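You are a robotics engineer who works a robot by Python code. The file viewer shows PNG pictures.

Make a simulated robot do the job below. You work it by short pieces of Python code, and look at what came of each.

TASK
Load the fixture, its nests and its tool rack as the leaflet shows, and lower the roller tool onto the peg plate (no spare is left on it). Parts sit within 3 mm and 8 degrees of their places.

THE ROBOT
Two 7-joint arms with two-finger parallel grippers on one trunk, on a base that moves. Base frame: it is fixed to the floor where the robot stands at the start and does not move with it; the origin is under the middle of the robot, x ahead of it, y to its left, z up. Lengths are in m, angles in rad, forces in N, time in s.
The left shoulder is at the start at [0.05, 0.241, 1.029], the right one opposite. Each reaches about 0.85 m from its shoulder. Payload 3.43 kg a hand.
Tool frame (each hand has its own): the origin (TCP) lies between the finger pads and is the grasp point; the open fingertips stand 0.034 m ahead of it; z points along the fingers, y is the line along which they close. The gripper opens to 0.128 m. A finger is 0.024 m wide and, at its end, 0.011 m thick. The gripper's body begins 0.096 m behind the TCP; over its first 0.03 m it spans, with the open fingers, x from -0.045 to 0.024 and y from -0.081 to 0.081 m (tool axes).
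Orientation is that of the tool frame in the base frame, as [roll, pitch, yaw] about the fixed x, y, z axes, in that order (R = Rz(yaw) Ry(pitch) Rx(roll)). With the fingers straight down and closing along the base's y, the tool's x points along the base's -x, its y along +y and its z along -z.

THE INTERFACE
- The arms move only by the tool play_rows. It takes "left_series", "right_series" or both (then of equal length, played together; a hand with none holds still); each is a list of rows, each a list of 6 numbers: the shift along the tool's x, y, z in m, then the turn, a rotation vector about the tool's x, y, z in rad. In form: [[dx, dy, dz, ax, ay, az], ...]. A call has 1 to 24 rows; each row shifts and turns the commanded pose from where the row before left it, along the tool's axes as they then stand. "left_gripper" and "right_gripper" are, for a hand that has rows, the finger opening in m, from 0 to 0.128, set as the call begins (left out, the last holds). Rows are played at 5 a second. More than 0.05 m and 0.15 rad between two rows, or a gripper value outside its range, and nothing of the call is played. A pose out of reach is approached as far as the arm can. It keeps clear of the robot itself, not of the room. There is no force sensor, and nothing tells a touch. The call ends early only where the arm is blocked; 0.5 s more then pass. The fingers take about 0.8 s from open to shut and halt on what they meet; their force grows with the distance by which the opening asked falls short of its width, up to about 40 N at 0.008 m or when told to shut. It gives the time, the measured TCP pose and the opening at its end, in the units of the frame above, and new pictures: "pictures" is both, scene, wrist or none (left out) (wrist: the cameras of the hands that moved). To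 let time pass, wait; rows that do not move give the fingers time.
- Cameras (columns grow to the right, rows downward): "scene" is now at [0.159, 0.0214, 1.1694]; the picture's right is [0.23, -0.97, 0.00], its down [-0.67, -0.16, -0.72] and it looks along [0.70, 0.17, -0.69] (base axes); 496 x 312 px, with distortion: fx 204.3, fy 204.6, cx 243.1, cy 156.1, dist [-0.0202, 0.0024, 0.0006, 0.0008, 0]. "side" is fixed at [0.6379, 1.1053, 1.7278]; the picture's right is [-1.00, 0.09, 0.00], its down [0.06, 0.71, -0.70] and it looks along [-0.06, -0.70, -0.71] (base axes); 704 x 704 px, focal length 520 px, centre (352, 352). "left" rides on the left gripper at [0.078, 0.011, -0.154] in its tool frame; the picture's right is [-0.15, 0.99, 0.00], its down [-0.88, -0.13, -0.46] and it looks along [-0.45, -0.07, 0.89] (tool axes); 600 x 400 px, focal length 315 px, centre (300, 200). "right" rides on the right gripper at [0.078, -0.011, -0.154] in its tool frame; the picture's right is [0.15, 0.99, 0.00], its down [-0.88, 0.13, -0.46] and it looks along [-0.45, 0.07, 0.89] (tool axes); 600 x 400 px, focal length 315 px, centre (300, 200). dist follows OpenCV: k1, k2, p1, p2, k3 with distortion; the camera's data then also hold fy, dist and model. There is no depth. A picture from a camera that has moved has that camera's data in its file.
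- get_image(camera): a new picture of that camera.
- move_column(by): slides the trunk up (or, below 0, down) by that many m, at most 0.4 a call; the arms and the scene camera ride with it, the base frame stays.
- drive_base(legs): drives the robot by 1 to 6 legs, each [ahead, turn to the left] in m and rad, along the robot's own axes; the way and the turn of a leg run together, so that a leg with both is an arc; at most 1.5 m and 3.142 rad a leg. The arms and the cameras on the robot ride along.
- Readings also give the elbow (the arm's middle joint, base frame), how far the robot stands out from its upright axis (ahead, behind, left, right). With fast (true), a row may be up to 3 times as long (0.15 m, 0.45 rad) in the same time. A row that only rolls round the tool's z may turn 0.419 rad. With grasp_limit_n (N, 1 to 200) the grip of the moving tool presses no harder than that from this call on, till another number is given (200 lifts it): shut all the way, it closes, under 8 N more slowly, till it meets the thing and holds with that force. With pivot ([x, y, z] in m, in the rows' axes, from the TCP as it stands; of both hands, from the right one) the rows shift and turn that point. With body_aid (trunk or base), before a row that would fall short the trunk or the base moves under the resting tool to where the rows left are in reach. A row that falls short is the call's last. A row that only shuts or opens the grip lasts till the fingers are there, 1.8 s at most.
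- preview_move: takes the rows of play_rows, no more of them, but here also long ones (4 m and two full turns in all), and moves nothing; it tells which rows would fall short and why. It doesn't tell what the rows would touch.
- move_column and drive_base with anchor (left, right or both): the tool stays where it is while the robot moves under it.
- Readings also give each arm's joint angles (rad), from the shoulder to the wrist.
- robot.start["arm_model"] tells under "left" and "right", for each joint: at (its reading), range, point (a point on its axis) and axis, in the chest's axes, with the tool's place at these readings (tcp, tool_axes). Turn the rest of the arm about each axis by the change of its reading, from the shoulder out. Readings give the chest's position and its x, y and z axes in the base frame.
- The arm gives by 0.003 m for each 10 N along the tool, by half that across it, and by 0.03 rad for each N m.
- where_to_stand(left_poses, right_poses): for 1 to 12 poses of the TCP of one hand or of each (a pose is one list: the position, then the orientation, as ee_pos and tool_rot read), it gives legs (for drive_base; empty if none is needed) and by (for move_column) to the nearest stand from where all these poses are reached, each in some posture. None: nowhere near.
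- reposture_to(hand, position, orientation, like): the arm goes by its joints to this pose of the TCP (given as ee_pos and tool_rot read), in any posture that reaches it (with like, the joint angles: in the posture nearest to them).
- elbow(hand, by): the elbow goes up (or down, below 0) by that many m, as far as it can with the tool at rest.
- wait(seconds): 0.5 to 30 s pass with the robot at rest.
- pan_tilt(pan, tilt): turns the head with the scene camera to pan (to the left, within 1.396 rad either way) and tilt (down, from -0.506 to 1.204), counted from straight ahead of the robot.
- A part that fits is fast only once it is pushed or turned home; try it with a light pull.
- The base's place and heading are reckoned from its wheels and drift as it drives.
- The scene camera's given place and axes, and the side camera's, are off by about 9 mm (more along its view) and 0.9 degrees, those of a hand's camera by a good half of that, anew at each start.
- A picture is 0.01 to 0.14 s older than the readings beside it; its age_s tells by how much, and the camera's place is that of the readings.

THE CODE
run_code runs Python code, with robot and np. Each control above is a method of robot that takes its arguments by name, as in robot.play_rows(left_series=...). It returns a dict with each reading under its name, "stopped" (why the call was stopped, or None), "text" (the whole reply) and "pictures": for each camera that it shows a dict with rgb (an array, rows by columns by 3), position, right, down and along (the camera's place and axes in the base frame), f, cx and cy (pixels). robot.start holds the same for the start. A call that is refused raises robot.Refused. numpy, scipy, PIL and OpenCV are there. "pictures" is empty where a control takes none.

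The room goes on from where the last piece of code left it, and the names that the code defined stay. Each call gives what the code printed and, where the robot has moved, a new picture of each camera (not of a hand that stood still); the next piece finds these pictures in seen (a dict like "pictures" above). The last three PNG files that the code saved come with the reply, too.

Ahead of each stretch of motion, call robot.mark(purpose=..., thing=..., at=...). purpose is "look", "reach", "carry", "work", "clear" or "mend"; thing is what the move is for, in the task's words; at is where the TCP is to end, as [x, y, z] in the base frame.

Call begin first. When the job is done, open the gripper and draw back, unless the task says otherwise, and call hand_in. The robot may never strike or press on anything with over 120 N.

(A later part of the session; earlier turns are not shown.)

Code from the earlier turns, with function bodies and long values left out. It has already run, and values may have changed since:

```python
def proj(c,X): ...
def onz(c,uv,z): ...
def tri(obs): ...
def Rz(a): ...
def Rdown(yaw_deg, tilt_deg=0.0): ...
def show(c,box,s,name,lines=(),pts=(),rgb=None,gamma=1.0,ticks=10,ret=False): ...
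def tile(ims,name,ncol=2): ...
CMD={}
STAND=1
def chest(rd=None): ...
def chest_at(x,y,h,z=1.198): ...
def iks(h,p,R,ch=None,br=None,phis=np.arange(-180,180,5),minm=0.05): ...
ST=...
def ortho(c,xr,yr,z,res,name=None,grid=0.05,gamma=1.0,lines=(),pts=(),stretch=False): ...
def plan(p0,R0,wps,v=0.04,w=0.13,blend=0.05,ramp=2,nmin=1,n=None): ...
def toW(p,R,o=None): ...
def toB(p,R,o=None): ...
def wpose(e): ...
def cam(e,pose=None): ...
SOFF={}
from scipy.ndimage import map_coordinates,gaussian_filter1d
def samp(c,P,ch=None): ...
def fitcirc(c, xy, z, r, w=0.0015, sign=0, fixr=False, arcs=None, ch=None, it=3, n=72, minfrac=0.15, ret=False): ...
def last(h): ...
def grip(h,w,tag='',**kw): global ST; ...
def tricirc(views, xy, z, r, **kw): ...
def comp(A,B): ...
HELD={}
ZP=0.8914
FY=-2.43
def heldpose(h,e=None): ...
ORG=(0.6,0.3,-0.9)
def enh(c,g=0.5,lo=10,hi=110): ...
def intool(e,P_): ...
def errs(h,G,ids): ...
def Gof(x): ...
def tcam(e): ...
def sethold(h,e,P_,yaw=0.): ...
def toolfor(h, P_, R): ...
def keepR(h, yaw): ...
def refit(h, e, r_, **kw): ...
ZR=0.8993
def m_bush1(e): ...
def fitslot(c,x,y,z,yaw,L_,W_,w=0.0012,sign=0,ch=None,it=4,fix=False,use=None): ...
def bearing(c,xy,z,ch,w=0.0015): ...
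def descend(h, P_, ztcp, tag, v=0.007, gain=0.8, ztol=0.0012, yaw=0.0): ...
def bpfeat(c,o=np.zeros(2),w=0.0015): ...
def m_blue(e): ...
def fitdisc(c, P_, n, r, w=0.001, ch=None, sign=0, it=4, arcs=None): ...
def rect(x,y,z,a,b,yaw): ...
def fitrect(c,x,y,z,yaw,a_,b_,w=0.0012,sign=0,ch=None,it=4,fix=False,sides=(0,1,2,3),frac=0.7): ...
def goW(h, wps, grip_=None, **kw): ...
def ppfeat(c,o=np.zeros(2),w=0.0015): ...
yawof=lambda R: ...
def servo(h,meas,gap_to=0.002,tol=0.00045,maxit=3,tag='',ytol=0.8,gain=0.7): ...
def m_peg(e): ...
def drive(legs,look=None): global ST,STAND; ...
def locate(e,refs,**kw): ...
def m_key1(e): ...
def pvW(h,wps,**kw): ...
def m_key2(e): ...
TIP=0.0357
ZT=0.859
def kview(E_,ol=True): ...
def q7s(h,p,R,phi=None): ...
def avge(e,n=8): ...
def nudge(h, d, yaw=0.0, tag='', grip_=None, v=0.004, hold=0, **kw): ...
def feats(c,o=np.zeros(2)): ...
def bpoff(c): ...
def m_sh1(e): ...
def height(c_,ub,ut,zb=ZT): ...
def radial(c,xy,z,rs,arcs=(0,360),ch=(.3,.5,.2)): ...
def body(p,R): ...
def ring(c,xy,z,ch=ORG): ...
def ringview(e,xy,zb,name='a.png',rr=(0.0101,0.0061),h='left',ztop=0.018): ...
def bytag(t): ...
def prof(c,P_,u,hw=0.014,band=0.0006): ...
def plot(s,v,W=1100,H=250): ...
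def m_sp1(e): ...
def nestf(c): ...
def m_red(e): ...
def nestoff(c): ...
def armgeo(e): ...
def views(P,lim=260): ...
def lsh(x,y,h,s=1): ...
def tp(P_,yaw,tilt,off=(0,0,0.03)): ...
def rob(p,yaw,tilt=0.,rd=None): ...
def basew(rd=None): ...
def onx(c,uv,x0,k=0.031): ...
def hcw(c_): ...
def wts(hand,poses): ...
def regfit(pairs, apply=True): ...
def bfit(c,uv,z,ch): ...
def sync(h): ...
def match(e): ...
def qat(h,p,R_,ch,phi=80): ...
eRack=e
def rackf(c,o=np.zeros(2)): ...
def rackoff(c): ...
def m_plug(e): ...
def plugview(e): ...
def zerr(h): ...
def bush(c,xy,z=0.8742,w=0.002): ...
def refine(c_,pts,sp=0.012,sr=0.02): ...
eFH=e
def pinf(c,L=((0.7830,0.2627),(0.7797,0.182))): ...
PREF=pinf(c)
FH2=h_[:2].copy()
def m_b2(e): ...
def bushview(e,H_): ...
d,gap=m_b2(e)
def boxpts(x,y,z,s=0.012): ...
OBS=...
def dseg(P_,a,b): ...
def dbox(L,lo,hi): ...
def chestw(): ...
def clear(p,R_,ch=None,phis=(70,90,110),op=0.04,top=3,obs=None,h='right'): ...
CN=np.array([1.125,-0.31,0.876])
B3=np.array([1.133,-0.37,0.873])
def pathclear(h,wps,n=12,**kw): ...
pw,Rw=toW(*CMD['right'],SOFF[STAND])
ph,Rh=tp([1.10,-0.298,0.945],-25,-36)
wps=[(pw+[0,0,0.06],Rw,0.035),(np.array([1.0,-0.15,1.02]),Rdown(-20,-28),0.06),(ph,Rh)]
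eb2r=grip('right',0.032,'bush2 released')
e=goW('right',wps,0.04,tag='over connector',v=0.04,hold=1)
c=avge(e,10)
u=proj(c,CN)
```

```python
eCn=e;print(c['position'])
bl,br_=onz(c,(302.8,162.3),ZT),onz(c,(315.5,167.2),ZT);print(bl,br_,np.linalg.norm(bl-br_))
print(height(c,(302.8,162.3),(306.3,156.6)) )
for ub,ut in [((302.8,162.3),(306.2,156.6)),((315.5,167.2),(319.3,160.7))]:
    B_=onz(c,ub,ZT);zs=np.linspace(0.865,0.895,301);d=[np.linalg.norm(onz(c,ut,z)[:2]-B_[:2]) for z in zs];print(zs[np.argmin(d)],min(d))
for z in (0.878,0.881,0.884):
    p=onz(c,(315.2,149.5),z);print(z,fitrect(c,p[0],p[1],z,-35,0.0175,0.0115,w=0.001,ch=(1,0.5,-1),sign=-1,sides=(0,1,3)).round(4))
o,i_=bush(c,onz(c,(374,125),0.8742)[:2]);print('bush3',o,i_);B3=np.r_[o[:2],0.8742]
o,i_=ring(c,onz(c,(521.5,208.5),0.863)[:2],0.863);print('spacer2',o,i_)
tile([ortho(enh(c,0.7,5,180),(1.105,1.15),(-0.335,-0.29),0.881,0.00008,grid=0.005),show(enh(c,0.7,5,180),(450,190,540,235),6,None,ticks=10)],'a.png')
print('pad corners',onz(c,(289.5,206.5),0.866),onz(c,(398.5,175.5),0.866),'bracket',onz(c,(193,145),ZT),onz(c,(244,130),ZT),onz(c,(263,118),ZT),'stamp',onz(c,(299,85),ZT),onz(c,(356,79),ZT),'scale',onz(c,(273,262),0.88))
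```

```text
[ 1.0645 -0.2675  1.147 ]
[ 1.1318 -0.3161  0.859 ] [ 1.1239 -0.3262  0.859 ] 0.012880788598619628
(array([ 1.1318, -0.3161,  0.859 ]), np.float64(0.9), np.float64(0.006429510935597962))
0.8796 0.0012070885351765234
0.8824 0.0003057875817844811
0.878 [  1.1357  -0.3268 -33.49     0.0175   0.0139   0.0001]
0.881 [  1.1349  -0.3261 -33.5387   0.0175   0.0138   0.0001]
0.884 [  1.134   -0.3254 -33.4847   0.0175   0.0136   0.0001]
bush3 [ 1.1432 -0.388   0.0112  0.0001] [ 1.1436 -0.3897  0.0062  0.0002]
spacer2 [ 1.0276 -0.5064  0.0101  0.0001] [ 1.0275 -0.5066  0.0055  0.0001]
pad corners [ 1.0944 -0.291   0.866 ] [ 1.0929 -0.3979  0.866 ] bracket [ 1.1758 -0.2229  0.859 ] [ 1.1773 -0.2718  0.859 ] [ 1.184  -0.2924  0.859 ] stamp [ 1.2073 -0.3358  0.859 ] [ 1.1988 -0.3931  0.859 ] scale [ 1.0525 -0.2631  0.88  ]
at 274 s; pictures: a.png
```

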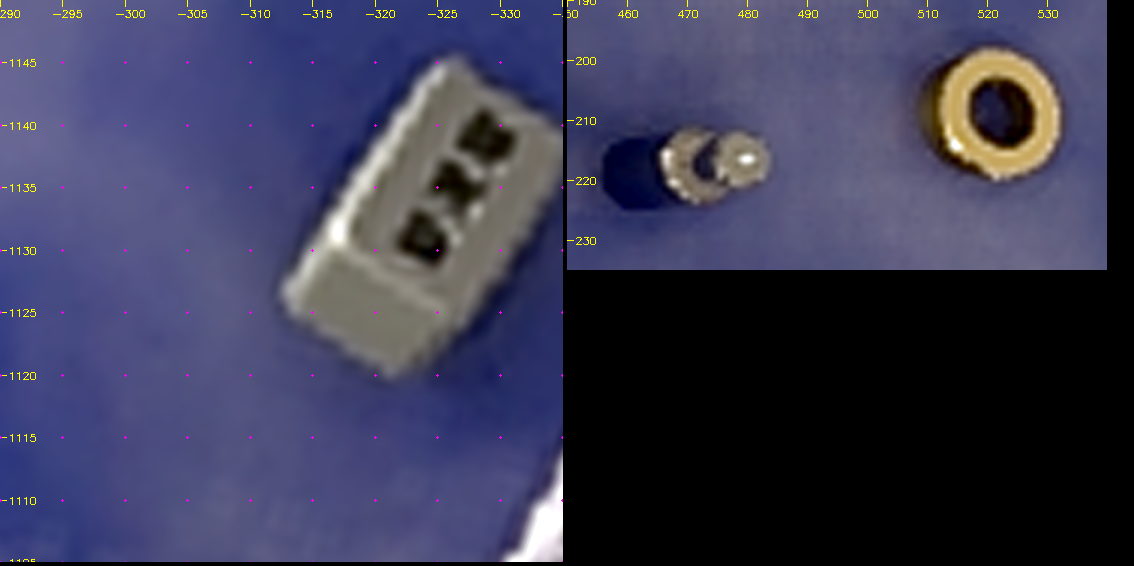

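```python
OBS['pad']=boxpts((0.945,1.094),(-0.398,-0.29),(0.859,0.867),0.008);OBS['scale']=boxpts((0.87,1.07),(-0.268,-0.05),(0.859,0.88),0.012)
OBS['bracket']=boxpts((1.175,1.25),(-0.275,-0.22),(0.859,0.99))
CN=np.array([1.135,-0.326,0.881]);CY=-33.5
def corner(P_,yaw,tl,sg=-1):
    R_=Rdown(yaw,tl);return np.array(P_)-R_@[sg*0.012,0,TIP],R_
for tl in (42,44,46,48): print(tl,clear(*corner([*CN[:2],0.8675],CY,-tl),op=0.03,top=4))
for by,cz in [(-0.185,1.195),(-0.185,1.14),(-0.25,1.195),(-0.25,1.225),(-0.25,1.14)]:
    print('base y',by,'chest',cz)
    for yw in (-25,-30,-35,-40,-45):
        for tl in range(36,70,2):
            p,R_=corner([*B3[:2],0.866],yw,-tl);t=clear(p,R_,chest_at(0.159,by,79.7,cz),op=0.034)
            if float(t[2:7])<0.598: print('   ',yw,tl,t);break
```

```text
42 d=0.600 pad/fing 17 stamp/fing 30 bracket/fing 31 lamp/body 34
44 d=0.595 pad/fing 17 bracket/fing 31 stamp/fing 31 lamp/body 38
46 d=0.591 pad/fing 17 bracket/fing 31 stamp/fing 31 ghead/elbow 37
48 d=0.586 pad/fing 16 bracket/fing 31 stamp/fing 32 ghead/elbow 33
base y -0.185 chest 1.195
    -25 48 d=0.593 ghead/fore 6 column/fore 7 stamp/fing 17
    -30 48 d=0.597 stamp/fing 15 ghead/fore 18 column/fore 23
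    -35 52 d=0.596 stamp/fing 14 pad/fing 20 ghead/fore 23
    -40 58 d=0.596 stamp/fing 15 pad/fing 15 scale/body 28
base y -0.185 chest 1.14
    -25 44 d=0.594 ghead/fore -1 column/fore 4 stamp/fing 16
    -30 46 d=0.592 ghead/fore 2 stamp/fing 14 column/fore 15
    -35 48 d=0.593 ghead/fore 10 stamp/fing 13 pad/fing 21
    -40 50 d=0.597 stamp/fing 13 ghead/elbow 15 pad/fing 19
    -45 56 d=0.597 stamp/fing 14 pad/fing 15 ghead/elbow 21
base y -0.25 chest 1.195
    -25 44 d=0.592 column/fore -16 lever/fore 6 ghead/fore 6
    -30 46 d=0.593 column/fore -3 ghead/fore 5 lever/fore 13
    -35 48 d=0.596 ghead/fore 10 column/fore 12 stamp/fing 13
    -40 54 d=0.597 ghead/elbow 9 stamp/fing 14 pad/fing 17
base y -0.25 chest 1.225
    -25 46 d=0.595 column/fore -11 ghead/fore 12 lever/fore 14
    -30 48 d=0.596 column/fore 4 ghead/fore 13 stamp/fing 15
    -35 54 d=0.595 ghead/fore 9 stamp/fing 15 pad/fing 19
base y -0.25 chest 1.14
    -25 40 d=0.596 column/fore -18 ghead/elbow -2 lever/fore -1
    -30 42 d=0.595 column/fore -8 ghead/elbow -5 lever/fore 4
    -35 44 d=0.596 ghead/elbow -8 column/fore 5 lever/elbow 10
    -40 48 d=0.596 ghead/elbow -10 stamp/fing 12 lever/elbow 15
    -45 54 d=0.597 ghead/elbow -8 stamp/fing 13 pad/fing 16
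at 274 s; pictures: none, as the robot has not moved
```

```python
pg,Rg=corner([*CN[:2],0.868],CY,-45)
wps=[(pg+[-0.004,0.003,0.03],Rg,0.015),(pg,Rg)]
print(pvW('right',wps))
e=goW('right',wps,0.03,tag='at connector',v=0.015,w=0.08,hold=1)
c=avge(e,10);A=wpose(e);print(armgeo(e),'low corner',A[0]+A[1]@[-0.012,0,TIP],yawof(A[1]))
u=proj(c,CN);show(enh(c,0.7,5,180),(u[0]-45,u[1]-35,u[0]+45,u[1]+45),12,'a.png',ticks=5,lines=[(proj(c,rect(*CN,0.0175,0.0137,CY)),(0,255,0)),(proj(c,rect(*CN[:2],ZT,0.0175,0.0137,CY)),(255,255,0))])
```

```text
every row is in reach
right t=275.5 pos [ 1.1262 -0.3186  0.9002] err mm [ 2.8  4.  -2.1] mrad [3.5 2.6 8.8] open 0.0299 q [ 1.74  1.67 -2.53  0.59 -1.7   0.69  1.27] el [ 0.71 -0.26  1.18] stop None
right d=0.595 az= -84 dz=-0.130 tilt=45  left -0.050 up 0.049 ang 134 low corner [ 1.1373 -0.3223  0.865 ] -33.12814730724945
at 276 s; pictures: scene, right, side, a.png
```

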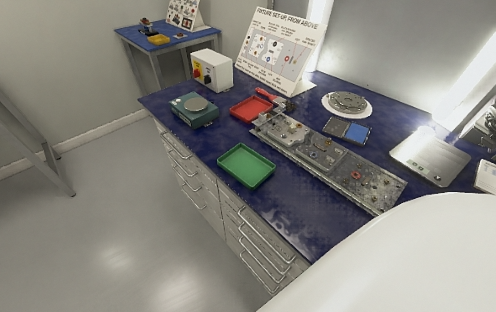

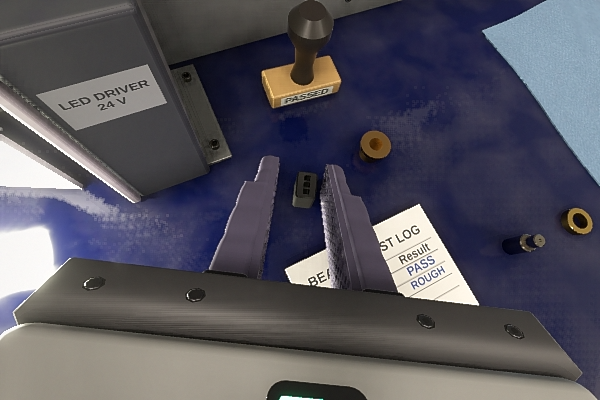

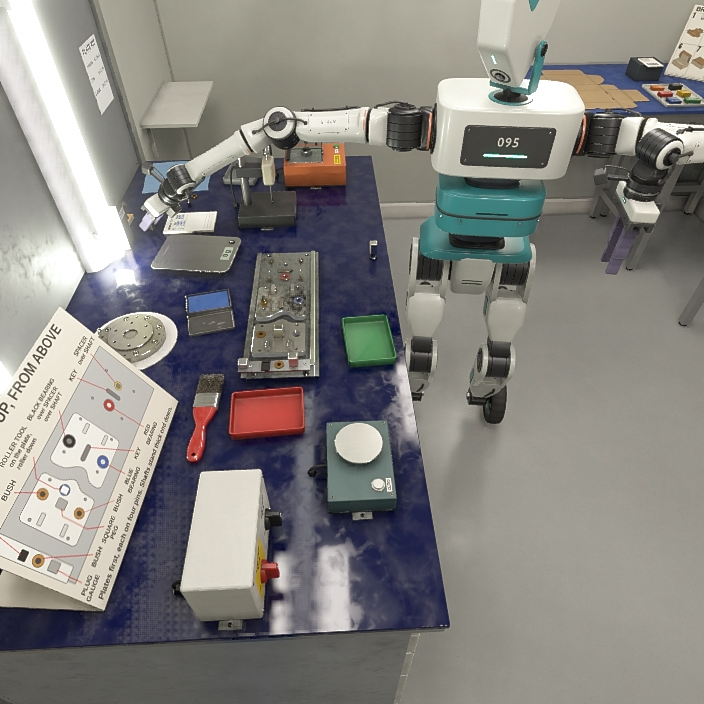

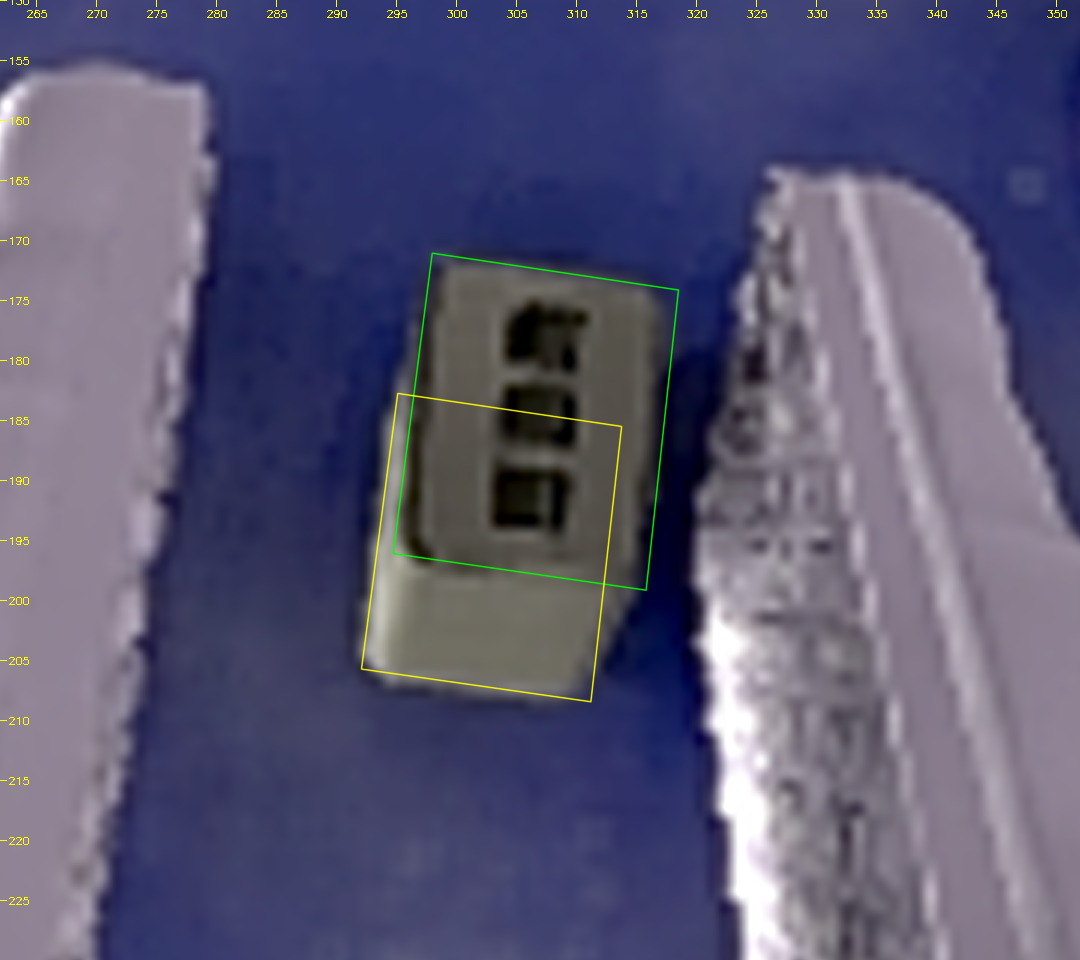

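```python
eCn2=e
print(tri([(cam(eCn),(314.9,149.8)),(c,(306.9,184.6))]))
print('bush3',tricirc([cam(eCn),c],B3[:2],0.8742,0.0112,w=0.001,ch=ORG,sign=-1))
print('spacer2',tricirc([cam(eCn),c],(1.0276,-0.5064),0.863,0.0101,w=0.0015,ch=ORG,sign=-1))
def conn(c,xy,z=0.881,yaw=CY):
    return fitrect(c,xy[0],xy[1],z,yaw,0.0175,0.0132,w=0.001,ch=(1,0.5,-1),sign=-1,sides=(0,3),fix=True)
lc=A[0]+A[1]@[-0.012,0,TIP];d=np.r_[CN[:2],0.868]-lc;print(d)
e=nudge('right',d*0.75,tag='at connector',hold=1)
c=cam(e);A=wpose(e);f=conn(c,CN);lc=A[0]+A[1]@[-0.012,0,TIP];print(f,lc,intool(e,np.r_[f[:2],0.881]))
if abs(intool(e,np.r_[f[:2],0.881])[1])<0.0016 and 0.8665<lc[2]<0.8695:
    e=grip('right',0.0,'connector gripped');c=avge(e,10);A=wpose(e);print(A[0]+A[1]@[-0.012,0,TIP])
u=proj(c,CN);show(enh(c,0.7,5,180),(u[0]-35,u[1]-30,u[0]+35,u[1]+35),14,'a.png',ticks=5,lines=[(proj(c,rect(*f[:2],0.881,0.0175,0.0132,CY)),(0,255,0)),(proj(c,rect(*f[:2],ZT,0.0175,0.0132,CY)),(255,255,0))])
```

```text
(array([ 1.1339, -0.3252,  0.8846]), [array([-0.2, -0.3]), array([0.3, 0.4])])
bush3 (array([ 1.1443, -0.3893,  0.8713,  0.0114]), [array([-0.1, -0.2]), array([0.1, 0.2])])
spacer2 (array([ 1.0277, -0.5063,  0.8633,  0.0101]), [array([ 0. , -0.1]), array([0. , 0.2])])
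[-0.0023 -0.0037  0.003 ]
right t=276.5 pos [ 1.1239 -0.325   0.9016] err mm [ 2.5  1.6 -2. ] mrad [3.8 3.8 8.3] open 0.0299 q [ 1.63  1.69 -2.42  0.61 -1.72  0.7   1.27] el [ 0.71 -0.26  1.18] stop None
[  1.1353  -0.326  -30.9332   0.0175   0.0132   0.    ] [ 1.1356 -0.327   0.8679] [-0.0034 -0.0007  0.0259]
right t=277.9 pos [ 1.1241 -0.3248  0.9017] err mm [ 2.6  1.8 -2. ] mrad [4.6 3.5 7.6] open 0.0123 q [ 1.64  1.69 -2.42  0.61 -1.72  0.7   1.27] el [ 0.71 -0.26  1.18] stop None
[ 1.1357 -0.3268  0.8679]
at 278 s; pictures: scene, right, side, a.png
```

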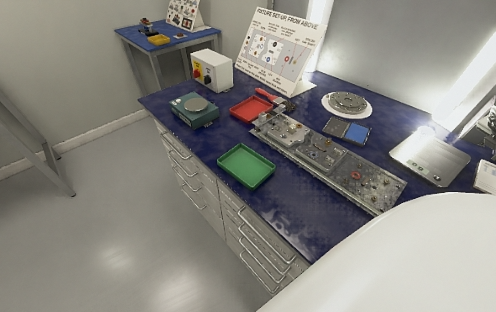

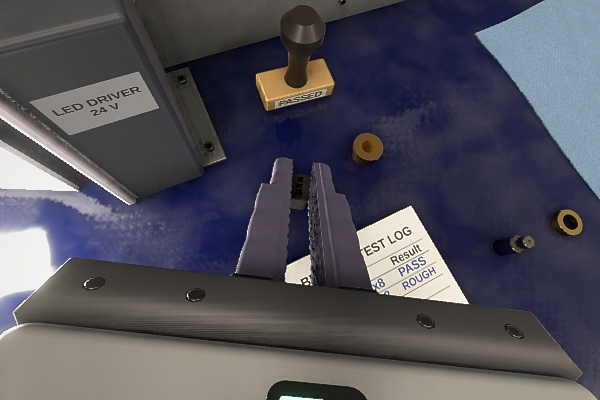

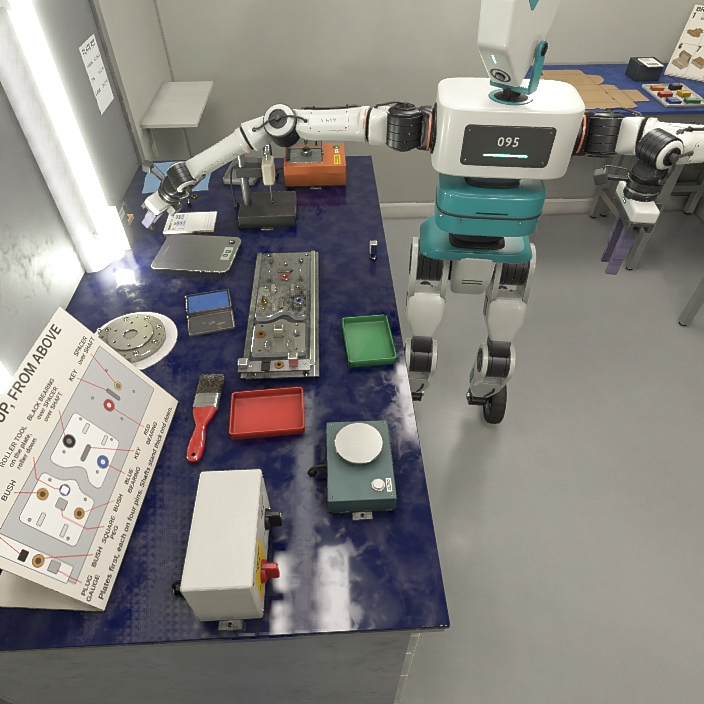

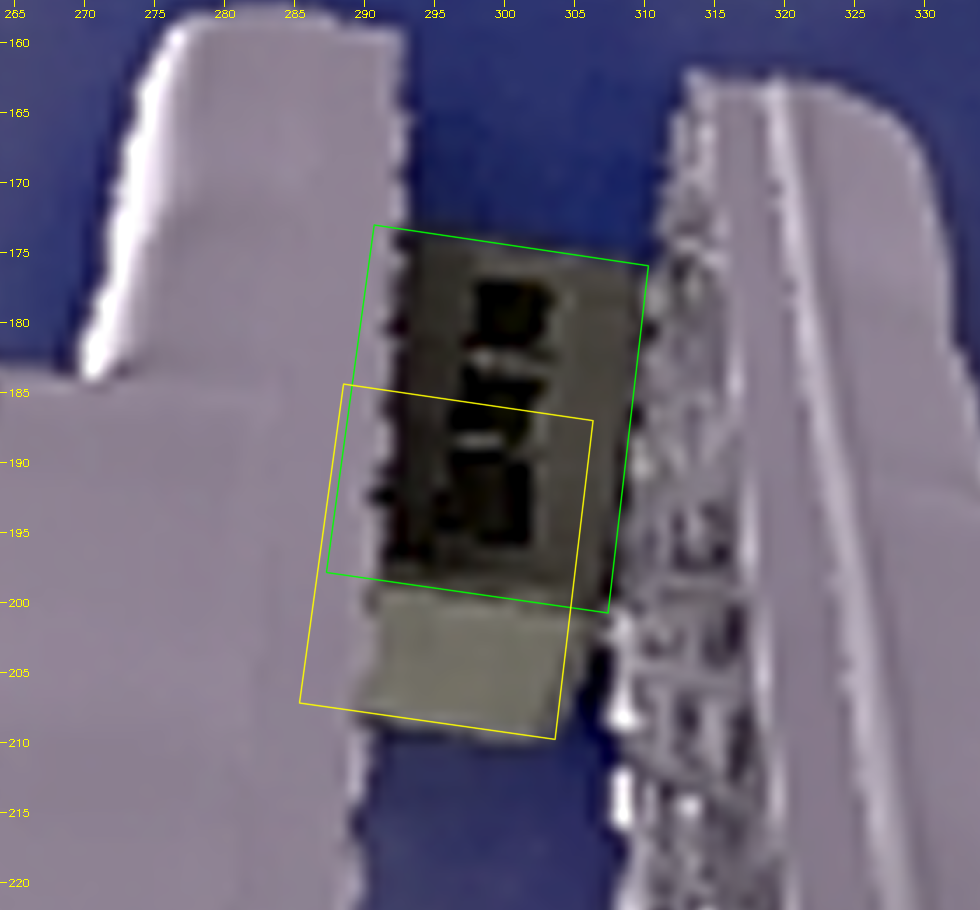

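```python
t=intool(e,[1.1352,-0.326,ZT]);print(t);t[1]=0.0
HELD['right']=(t,A[1].T@Rz(np.radians(yawof(A[1]))))
vs=[cam(eRack),cam(bytag('plug released')),cam(eFH)]
tile([ortho(enh(c_,0.8,20,130),(0.752,0.784),(0.30,0.34),ZR,0.0001,grid=0.005) for c_ in vs],'a.png',3)
print([c_['position'] for c_ in vs])
Rk=Rz(np.radians(90+FY))@HELD['right'][1].T
SK=np.array([0.7676,0.3196])
pw,Rw=toW(*CMD['right'],SOFF[STAND])
Rm=Rz(np.radians(10))@HELD['right'][1].T
wps=[(pw+[-0.01,0.007,0.07],Rw,0.04),(np.array([0.97,-0.05,1.01]),Rm,0.08),(toolfor('right',np.r_[SK+[0.01,-0.03],ZR+0.06],Rk)[0],Rk,0.03),(toolfor('right',np.r_[SK,ZR+0.03],Rk)[0],Rk)]
print(pvW('right',wps+[(toolfor('right',np.r_[SK,ZR-0.005],Rk)[0],Rk)]));pathclear('right',wps,10)
```

```text
[-0.0189 -0.0004  0.0415]
[array([0.6957, 0.4026, 1.1556]), array([0.6988, 0.403 , 1.1083]), array([0.8634, 0.2199, 1.1253])]
every row is in reach
   [ 1.117 -0.318  0.917] d=0.587 pad/fing 22 bracket/fing 29 stamp/fing 33
   [ 1.102 -0.298  0.973] d=0.558 bracket/fing 25 ghead/elbow 42 lever/elbow 53
   [ 1.066 -0.231  0.985] d=0.507 ghead/elbow 44 lever/elbow 51 lamp/fing 54
   [ 1.012 -0.129  0.999] d=0.446 ghead/elbow 45 lever/elbow 52 scale/fing 85
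   [ 0.976 -0.062  1.006] d=0.417 ghead/elbow 42 lever/elbow 50 garm/elbow 83
   [0.92  0.034 1.008] d=0.394 ghead/elbow 34 lever/elbow 48 garm/elbow 77
   [0.884 0.094 1.006] d=0.394 ghead/elbow 32 lever/elbow 51 garm/elbow 75
   [0.83  0.184 1.004] d=0.417 ghead/elbow 50 lever/elbow 78 garm/elbow 90
   [0.795 0.245 1.003] d=0.446 ghead/elbow 86 lever/elbow 116 garm/elbow 121
   [0.767 0.304 0.972] d=0.479 ghead/elbow 130 garm/elbow 162 lever/elbow 164
at 278 s; pictures: scene, side, a.png
```

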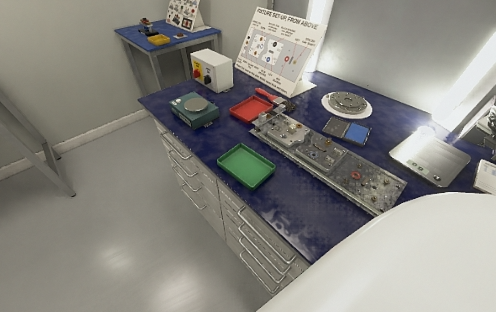

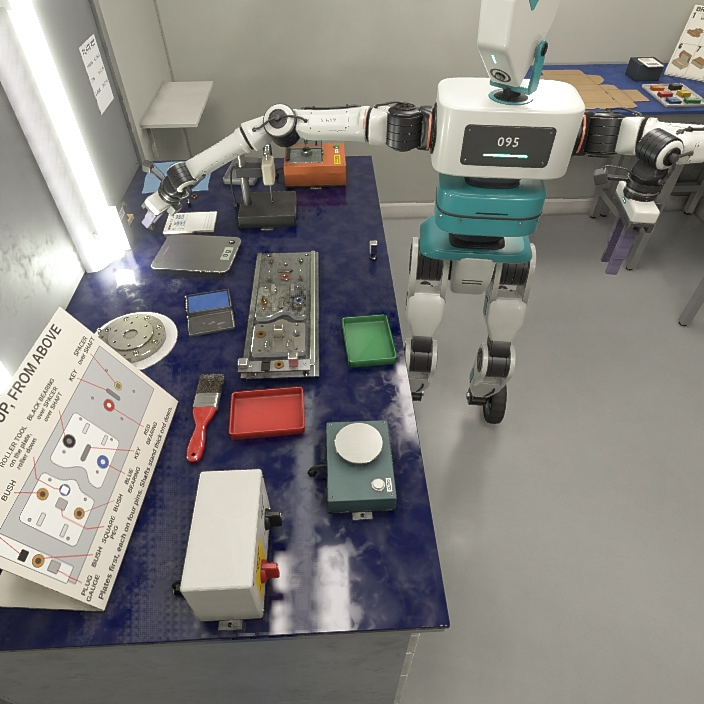

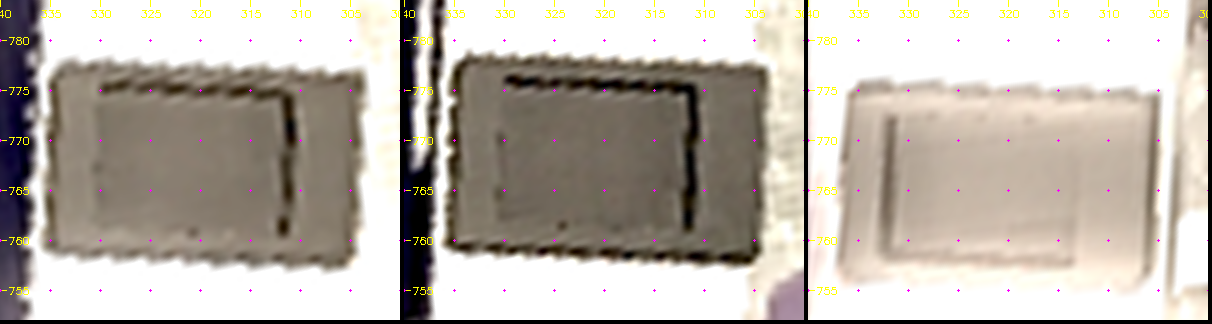

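```python
SK=np.array([0.7669,0.3213]);ZS=ZR+0.004
robot.mark(purpose='carry',thing='connector',at=list(toB(*toolfor('right',np.r_[SK,ZR],Rk))[0]))
wps=[(pw+[-0.012,0.005,0.08],Rw,0.04),(np.array([0.97,-0.05,1.02]),Rm,0.08),(toolfor('right',np.r_[SK+[0.01,-0.03],ZR+0.068],Rk)[0],Rk,0.03),(toolfor('right',np.r_[SK,ZR+0.035],Rk)[0],Rk)]
e=goW('right',wps,tag='connector over socket',v=0.04,hold=1)
c=avge(e,10);PP=heldpose('right',e);print(armgeo(e),c['position'])
def connview(e,S_,name='a.png'):
    c=cam(e);PP=comp(wpose(e),HELD['right']);yw=yawof(PP[1]);u=proj(c,PP[0])
    L=[(proj(c,rect(*(PP[0]+PP[1]@[0,0,0.022]),0.0175,0.0133,yw)),(0,255,0)),(proj(c,rect(*PP[0],0.0175,0.0133,yw)),(255,255,0)),(proj(c,rect(*S_,ZS,0.019,0.015,90+FY)),(0,255,255))]
    tile([show(enh(c,0.7,5,200),(u[0]-27,u[1]-32,u[0]+27,u[1]+40),10,None,ticks=5,lines=L_) for L_ in (L,[])],name)
connview(e,SK)
ortho(enh(c,0.8,20,200),(0.69,0.83),(0.26,0.36),ZS,0.00014,'b.png',grid=0.01)
```

```text
right t=283.1 pos [0.7689 0.3032 0.9783] err mm [-1.   2.4  0.4] mrad [4.9 2.2 5.2] open 0.0122 q [ 1.36  1.37 -1.49  1.47 -1.53  0.65 -0.09] el [ 0.72 -0.16  1.18] stop None
held at [0.7656 0.3234 0.934 ] [ 0.13 -0.31 87.87]
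right d=0.481 az= -37 dz=-0.054 tilt=45  left -0.188 up 0.013 ang 94 [0.7519 0.2512 1.1495]
at 283 s; pictures: scene, right, side, a.png, b.png
```

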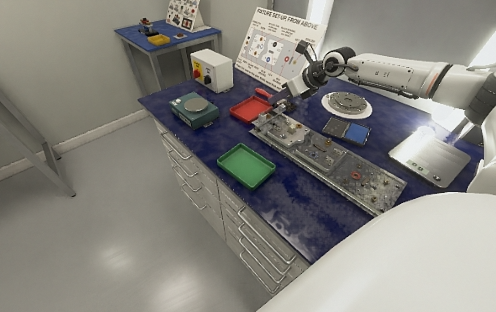

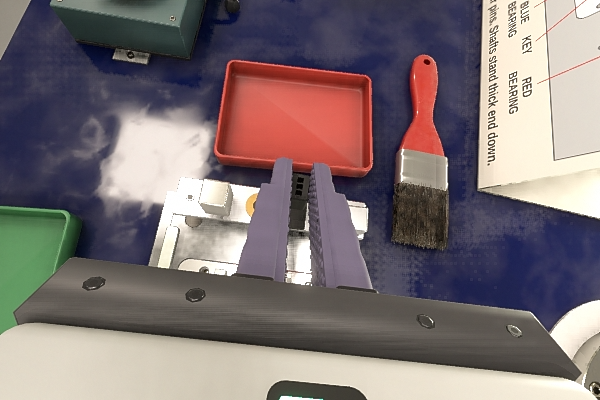

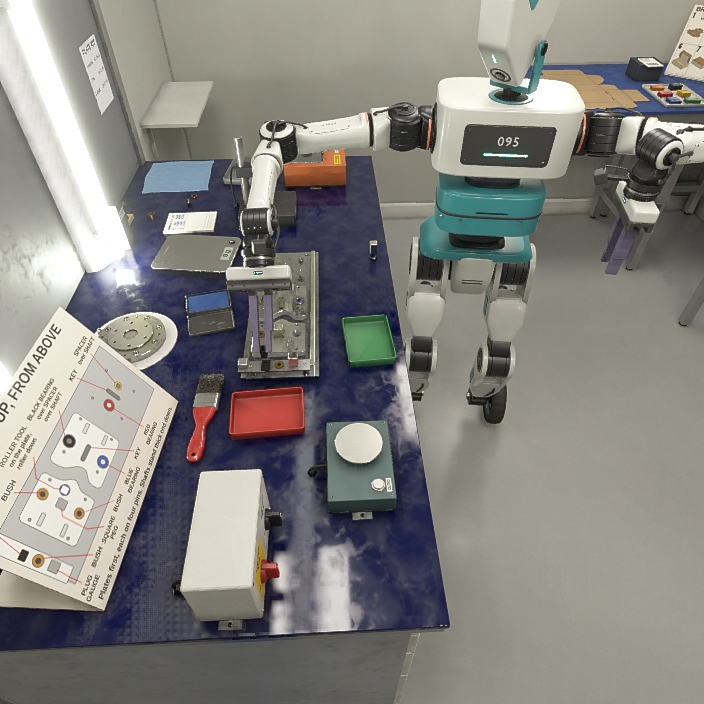

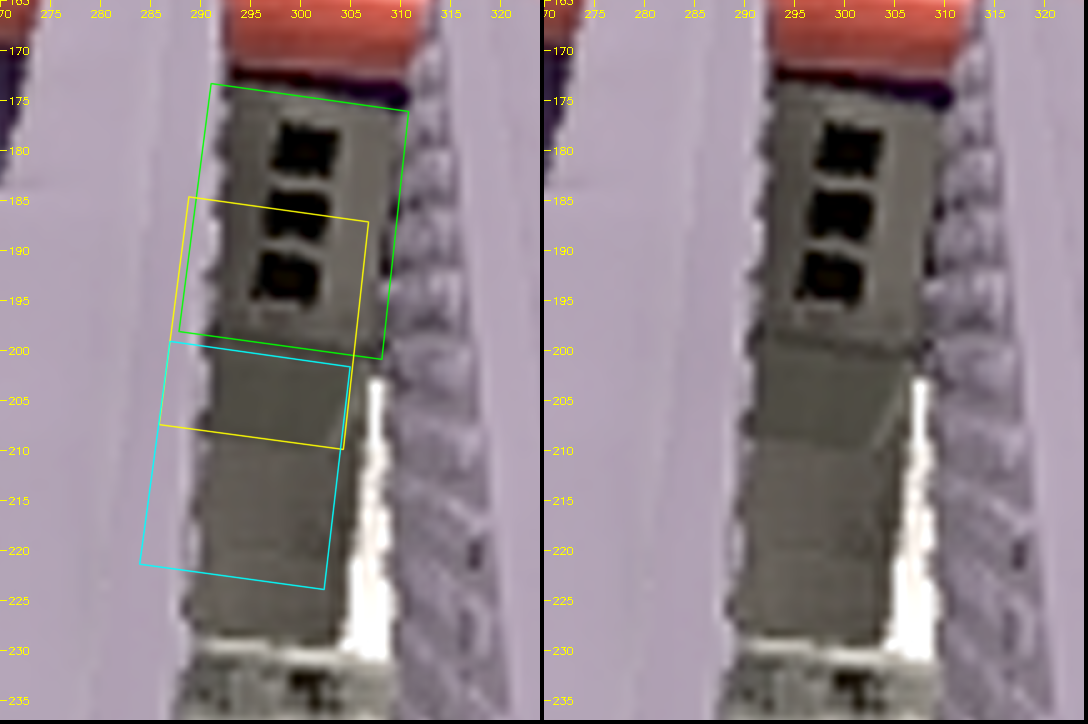

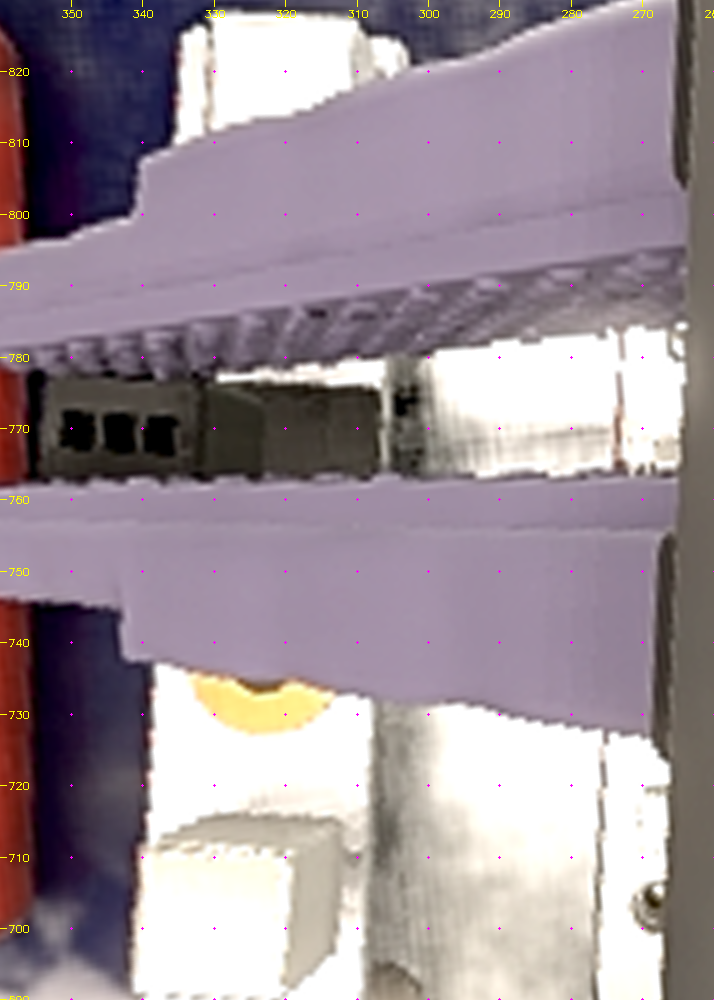

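```python
def edge(c,P0,n,t,span,w=0.003,sign=1):
    # mean offset along n of the strongest brightness step near P0
    n=np.r_[n,0];t=np.r_[t,0];d=np.linspace(-w,w,61);s=np.linspace(-span,span,9)
    v=samp(c,np.array(P0)+s[:,None,None]*t+d[None,:,None]*n,(.3,.5,.2)).mean(0);g=np.gradient(gaussian_filter1d(v,1.5,mode='nearest'))*sign
    j=g.argmax();k=slice(max(j-4,0),j+5);return (d[k]*np.maximum(g[k],0)**2).sum()/(np.maximum(g[k],0)**2).sum()
ux=np.array([np.cos(np.radians(FY)),np.sin(np.radians(FY))]);uy=np.array([-ux[1],ux[0]])
SKn=np.array([0.767,0.3238])
def sockpos(c):
    a=edge(c,np.r_[SKn-uy*0.0161+ux*0.002,ZR],uy,ux,0.003,sign=-1);b=edge(c,np.r_[SKn-uy*0.011+ux*0.0092,ZS],ux,uy,0.003,sign=1)
    bb=fitcirc(c,(0.7375,0.3235),ZR+0.0023,0.0112,w=0.002,ch=ORG,sign=-1,arcs=[(120,240)],fixr=True)
    print('    edges',round(a*1000,2),round(b*1000,2),'bush',bb[:2].round(4));return SKn+uy*a+ux*b
def m_conn(e):
    PP=comp(wpose(e),HELD['right']);return sockpos(cam(e))-PP[0][:2],PP[0][2]-ZS,90+FY-yawof(PP[1])
d,gap,dy=m_conn(e);print(d,gap,dy)
e=nudge('right',[d[0]*0.7,d[1]*0.7,-(gap-0.006)],tag='connector low',v=0.008,hold=1)
print(m_conn(e));c=avge(e,8);connview(e,sockpos(c))
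```

```text
edges -0.02 0.37 bush [0.738  0.3234]
[0.0018 0.0004] 0.03068090975587945 -0.29722930295659467
right t=284.5 pos [0.7716 0.3006 0.9522] err mm [0.2 0.4 0.3] mrad [4.3 3.3 4. ] open 0.0122 q [ 1.31  1.36 -1.5   1.44 -1.52  0.6  -0.11] el [ 0.72 -0.16  1.18] stop None
    edges -1.17 1.78 bush [0.7385 0.3223]
(array([0.001 , 0.0007]), np.float64(0.006445337141307128), np.float64(-0.2918431889394242))
    edges -1.17 1.78 bush [0.7386 0.3223]
at 285 s; pictures: scene, right, side, a.png
```

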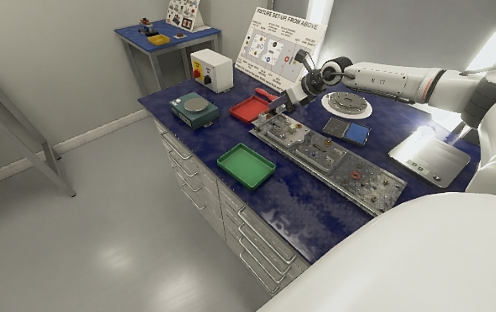

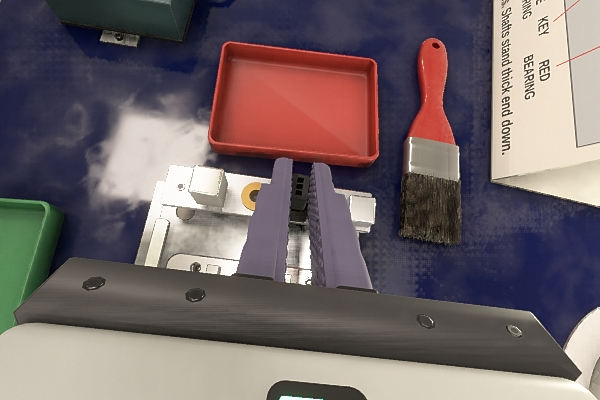

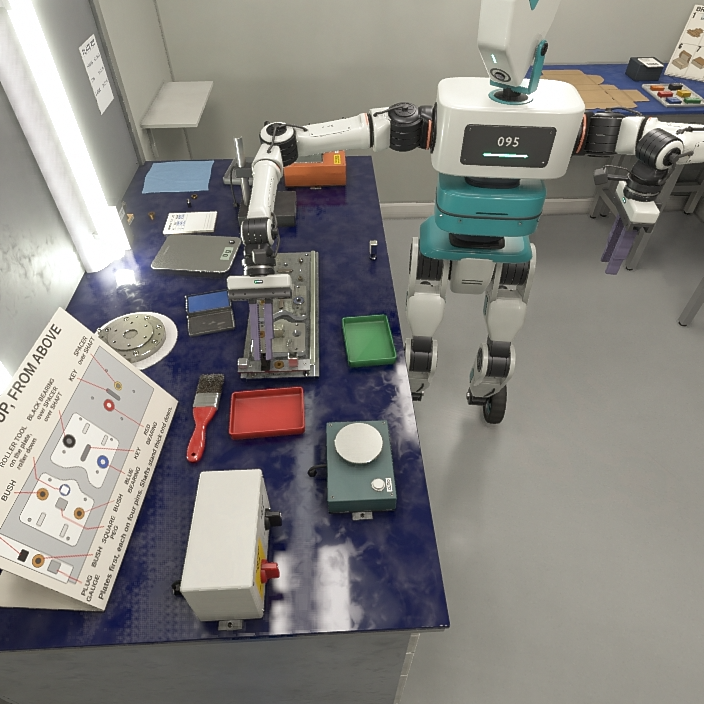

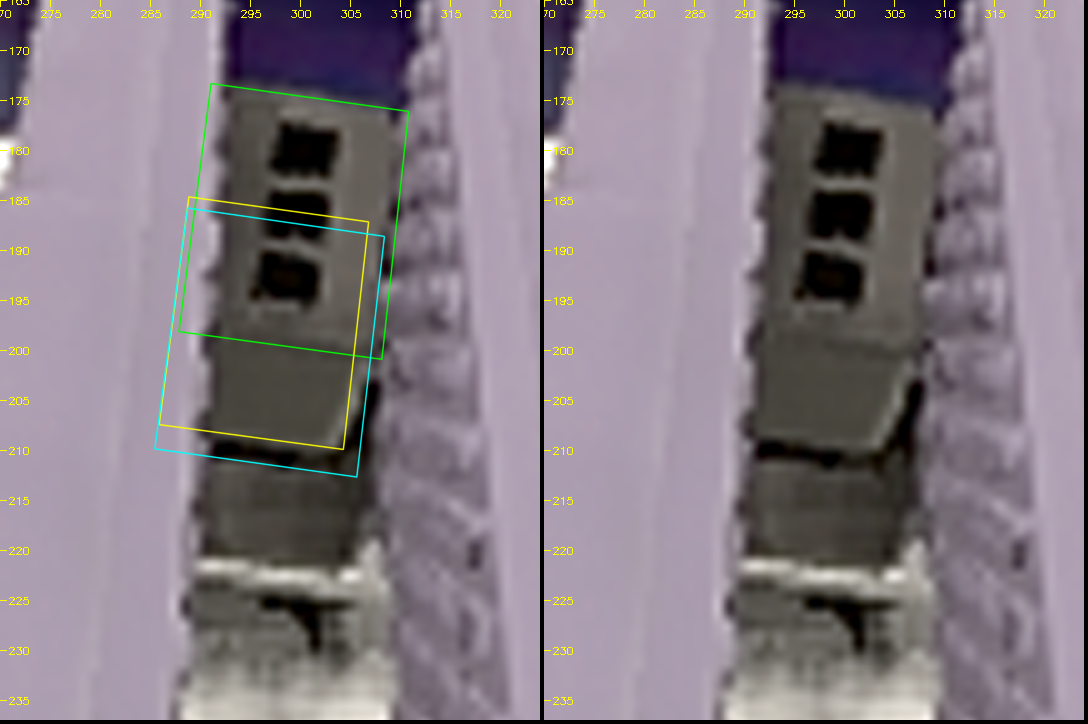

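```python
def sockpos(c):
    a=edge(c,np.r_[SKn-uy*0.0161+ux*0.002,ZR],uy,ux,0.003,sign=-1)
    bb=fitcirc(c,(0.7375,0.3235),ZR+0.0023,0.0112,w=0.002,ch=ORG,sign=-1,arcs=[(120,240)],fixr=True)
    print('    edge',round(a*1000,2),'bush',bb[:2].round(4));return SKn+uy*a+ux*(bb[0]-0.7380+0.0003)
def connzoom(e):
    c=cam(e);S_=sockpos(c);PP=comp(wpose(e),HELD['right']);yw=yawof(PP[1])
    L=[(proj(c,rect(*PP[0],0.0175,0.0133,yw)),(255,255,0)),(proj(c,rect(*S_,ZS,0.019,0.015,90+FY)),(0,255,255)),(proj(c,rect(*(S_-uy*0.00125),ZS,0.0297,0.0184,90+FY)),(255,0,255))]
    tile([show(enh(c,0.7,0,110),(284,194,314,228),18,None,ticks=5,lines=L_) for L_ in (L,[])],'a.png')
connzoom(e);print(m_conn(e))
```

```text
edge -1.17 bush [0.7386 0.3223]
    edge -1.17 bush [0.7386 0.3223]
(array([0.    , 0.0007]), np.float64(0.006445337141307128), np.float64(-0.2918431889394242))
at 285 s; pictures: a.png
```

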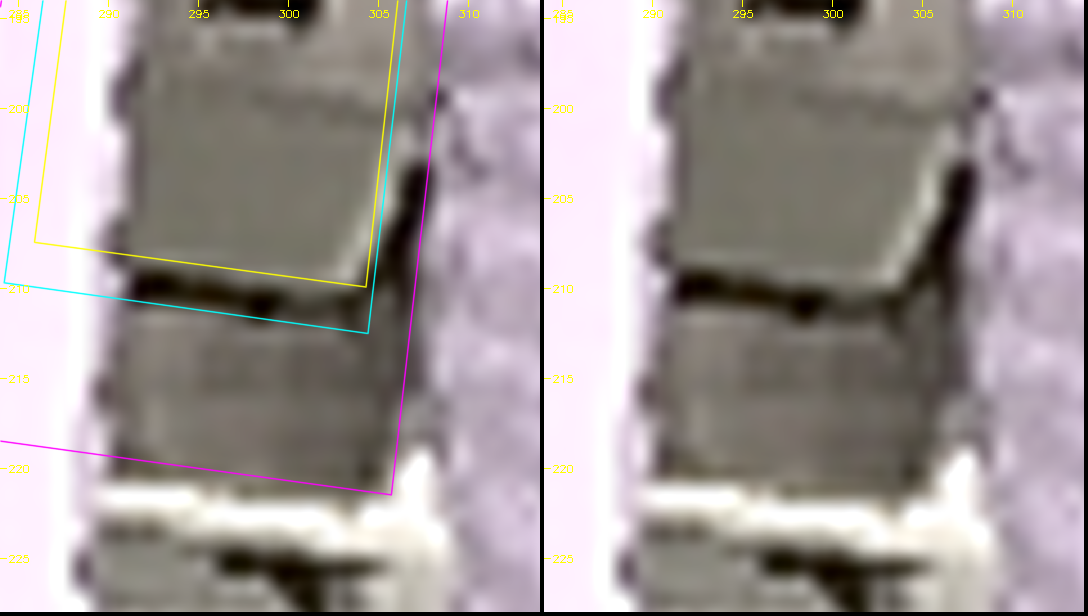

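```python
print(servo('right',m_conn,gap_to=0.0018,tol=0.0005,maxit=2,tag='connector',gain=0.6))
e=last('right');d,gap,dy=m_conn(e)
if np.hypot(*d)<0.0006:
    e=nudge('right',[d[0]*0.5,d[1]*0.5,-gap-0.0045],tag='connector in',v=0.002,hold=1);print(m_conn(e),zerr('right'))
c=avge(e,8);connview(e,sockpos(c),'b.png');connzoom(e)
```

```text
edge -1.17 bush [0.7386 0.3223]
  off mm [0.04 0.74] gap 6.4 yaw -0.29
right t=285.6 pos [0.7708 0.2988 0.9493] err mm [-0.6 -0.6  2. ] mrad [4.9 3.5 5.6] open 0.0122 q [ 1.3   1.35 -1.5   1.44 -1.52  0.59 -0.11] el [ 0.72 -0.16  1.18] stop None
    edge -1.56 bush [0.7381 0.3219]
  off mm [-0.1  0.8] gap 3.4 yaw -0.31
right t=286.4 pos [0.7704 0.3005 0.9481] err mm [-0.9  0.   1.6] mrad [4.4 3.1 3.1] open 0.0122 q [ 1.3   1.35 -1.51  1.44 -1.54  0.58 -0.08] el [ 0.72 -0.16  1.18] stop None
    edge -0.78 bush [0.7379 0.3227]
  off mm [0.53 0.38] gap 1.4 yaw 0.11
(False, array([0.0005, 0.0004]), np.float64(0.0014449037348360783))
    edge -0.78 bush [0.7379 0.3227]
    edge -0.78 bush [0.7379 0.3226]
    edge -0.78 bush [0.7379 0.3226]
at 286 s; pictures: scene, right, side, b.png, a.png
```

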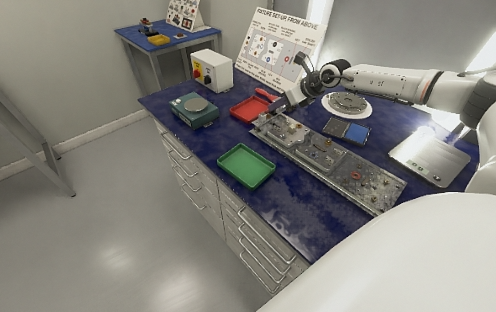

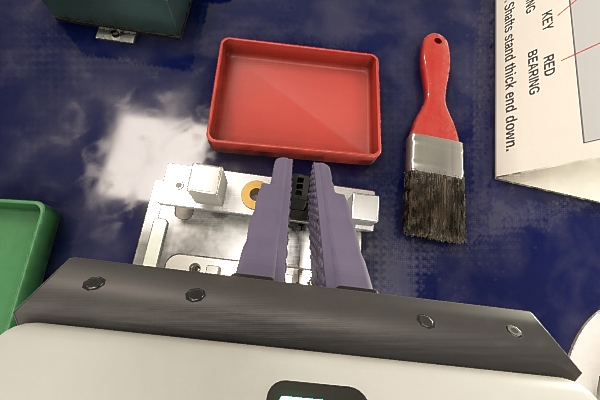

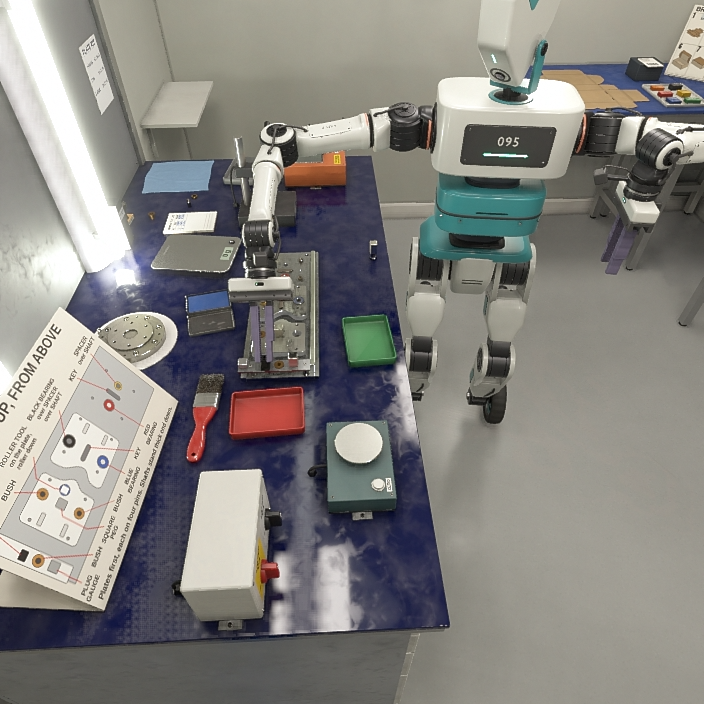

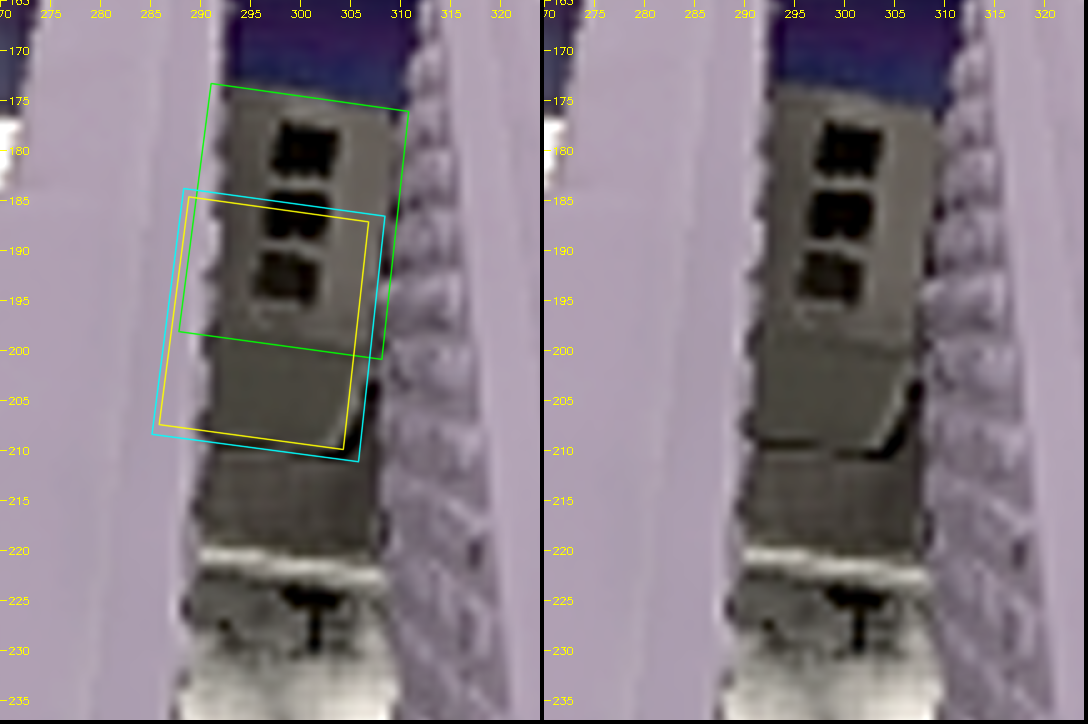

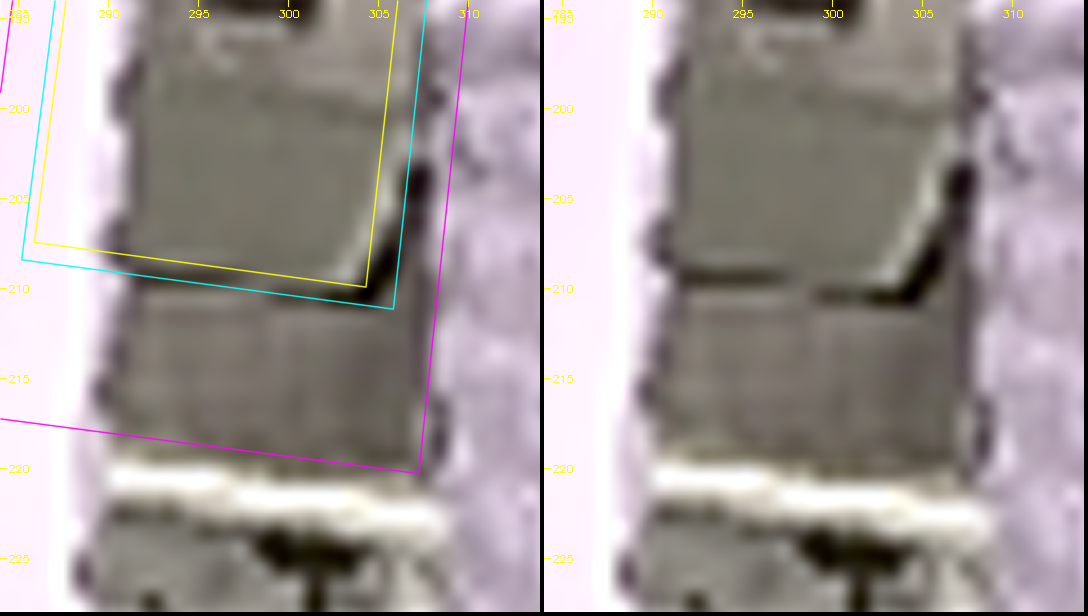

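```python
z0=zerr('right')
e=nudge('right',[0.0003,0.00025,-0.0055],tag='connector in',v=0.002,hold=1);print(m_conn(e),z0,zerr('right'))
c=avge(e,8);connview(e,sockpos(c),'b.png');connzoom(e)
```

```text
right t=287.6 pos [0.7702 0.301  0.9443] err mm [-1.1  0.1  3.6] mrad [7.2 2.8 2.1] open 0.0122 q [ 1.29  1.35 -1.51  1.44 -1.53  0.57 -0.09] el [ 0.72 -0.15  1.18] stop None
    edge -1.39 bush [0.738 0.322]
(array([-0.    , -0.0004]), np.float64(-0.0017580325137274144), np.float64(0.16503817853090652)) 0.0019470999970084835 0.0036470999970084073
    edge -1.39 bush [0.7379 0.322 ]
    edge -1.39 bush [0.7379 0.322 ]
at 288 s; pictures: scene, side, b.png, a.png
```

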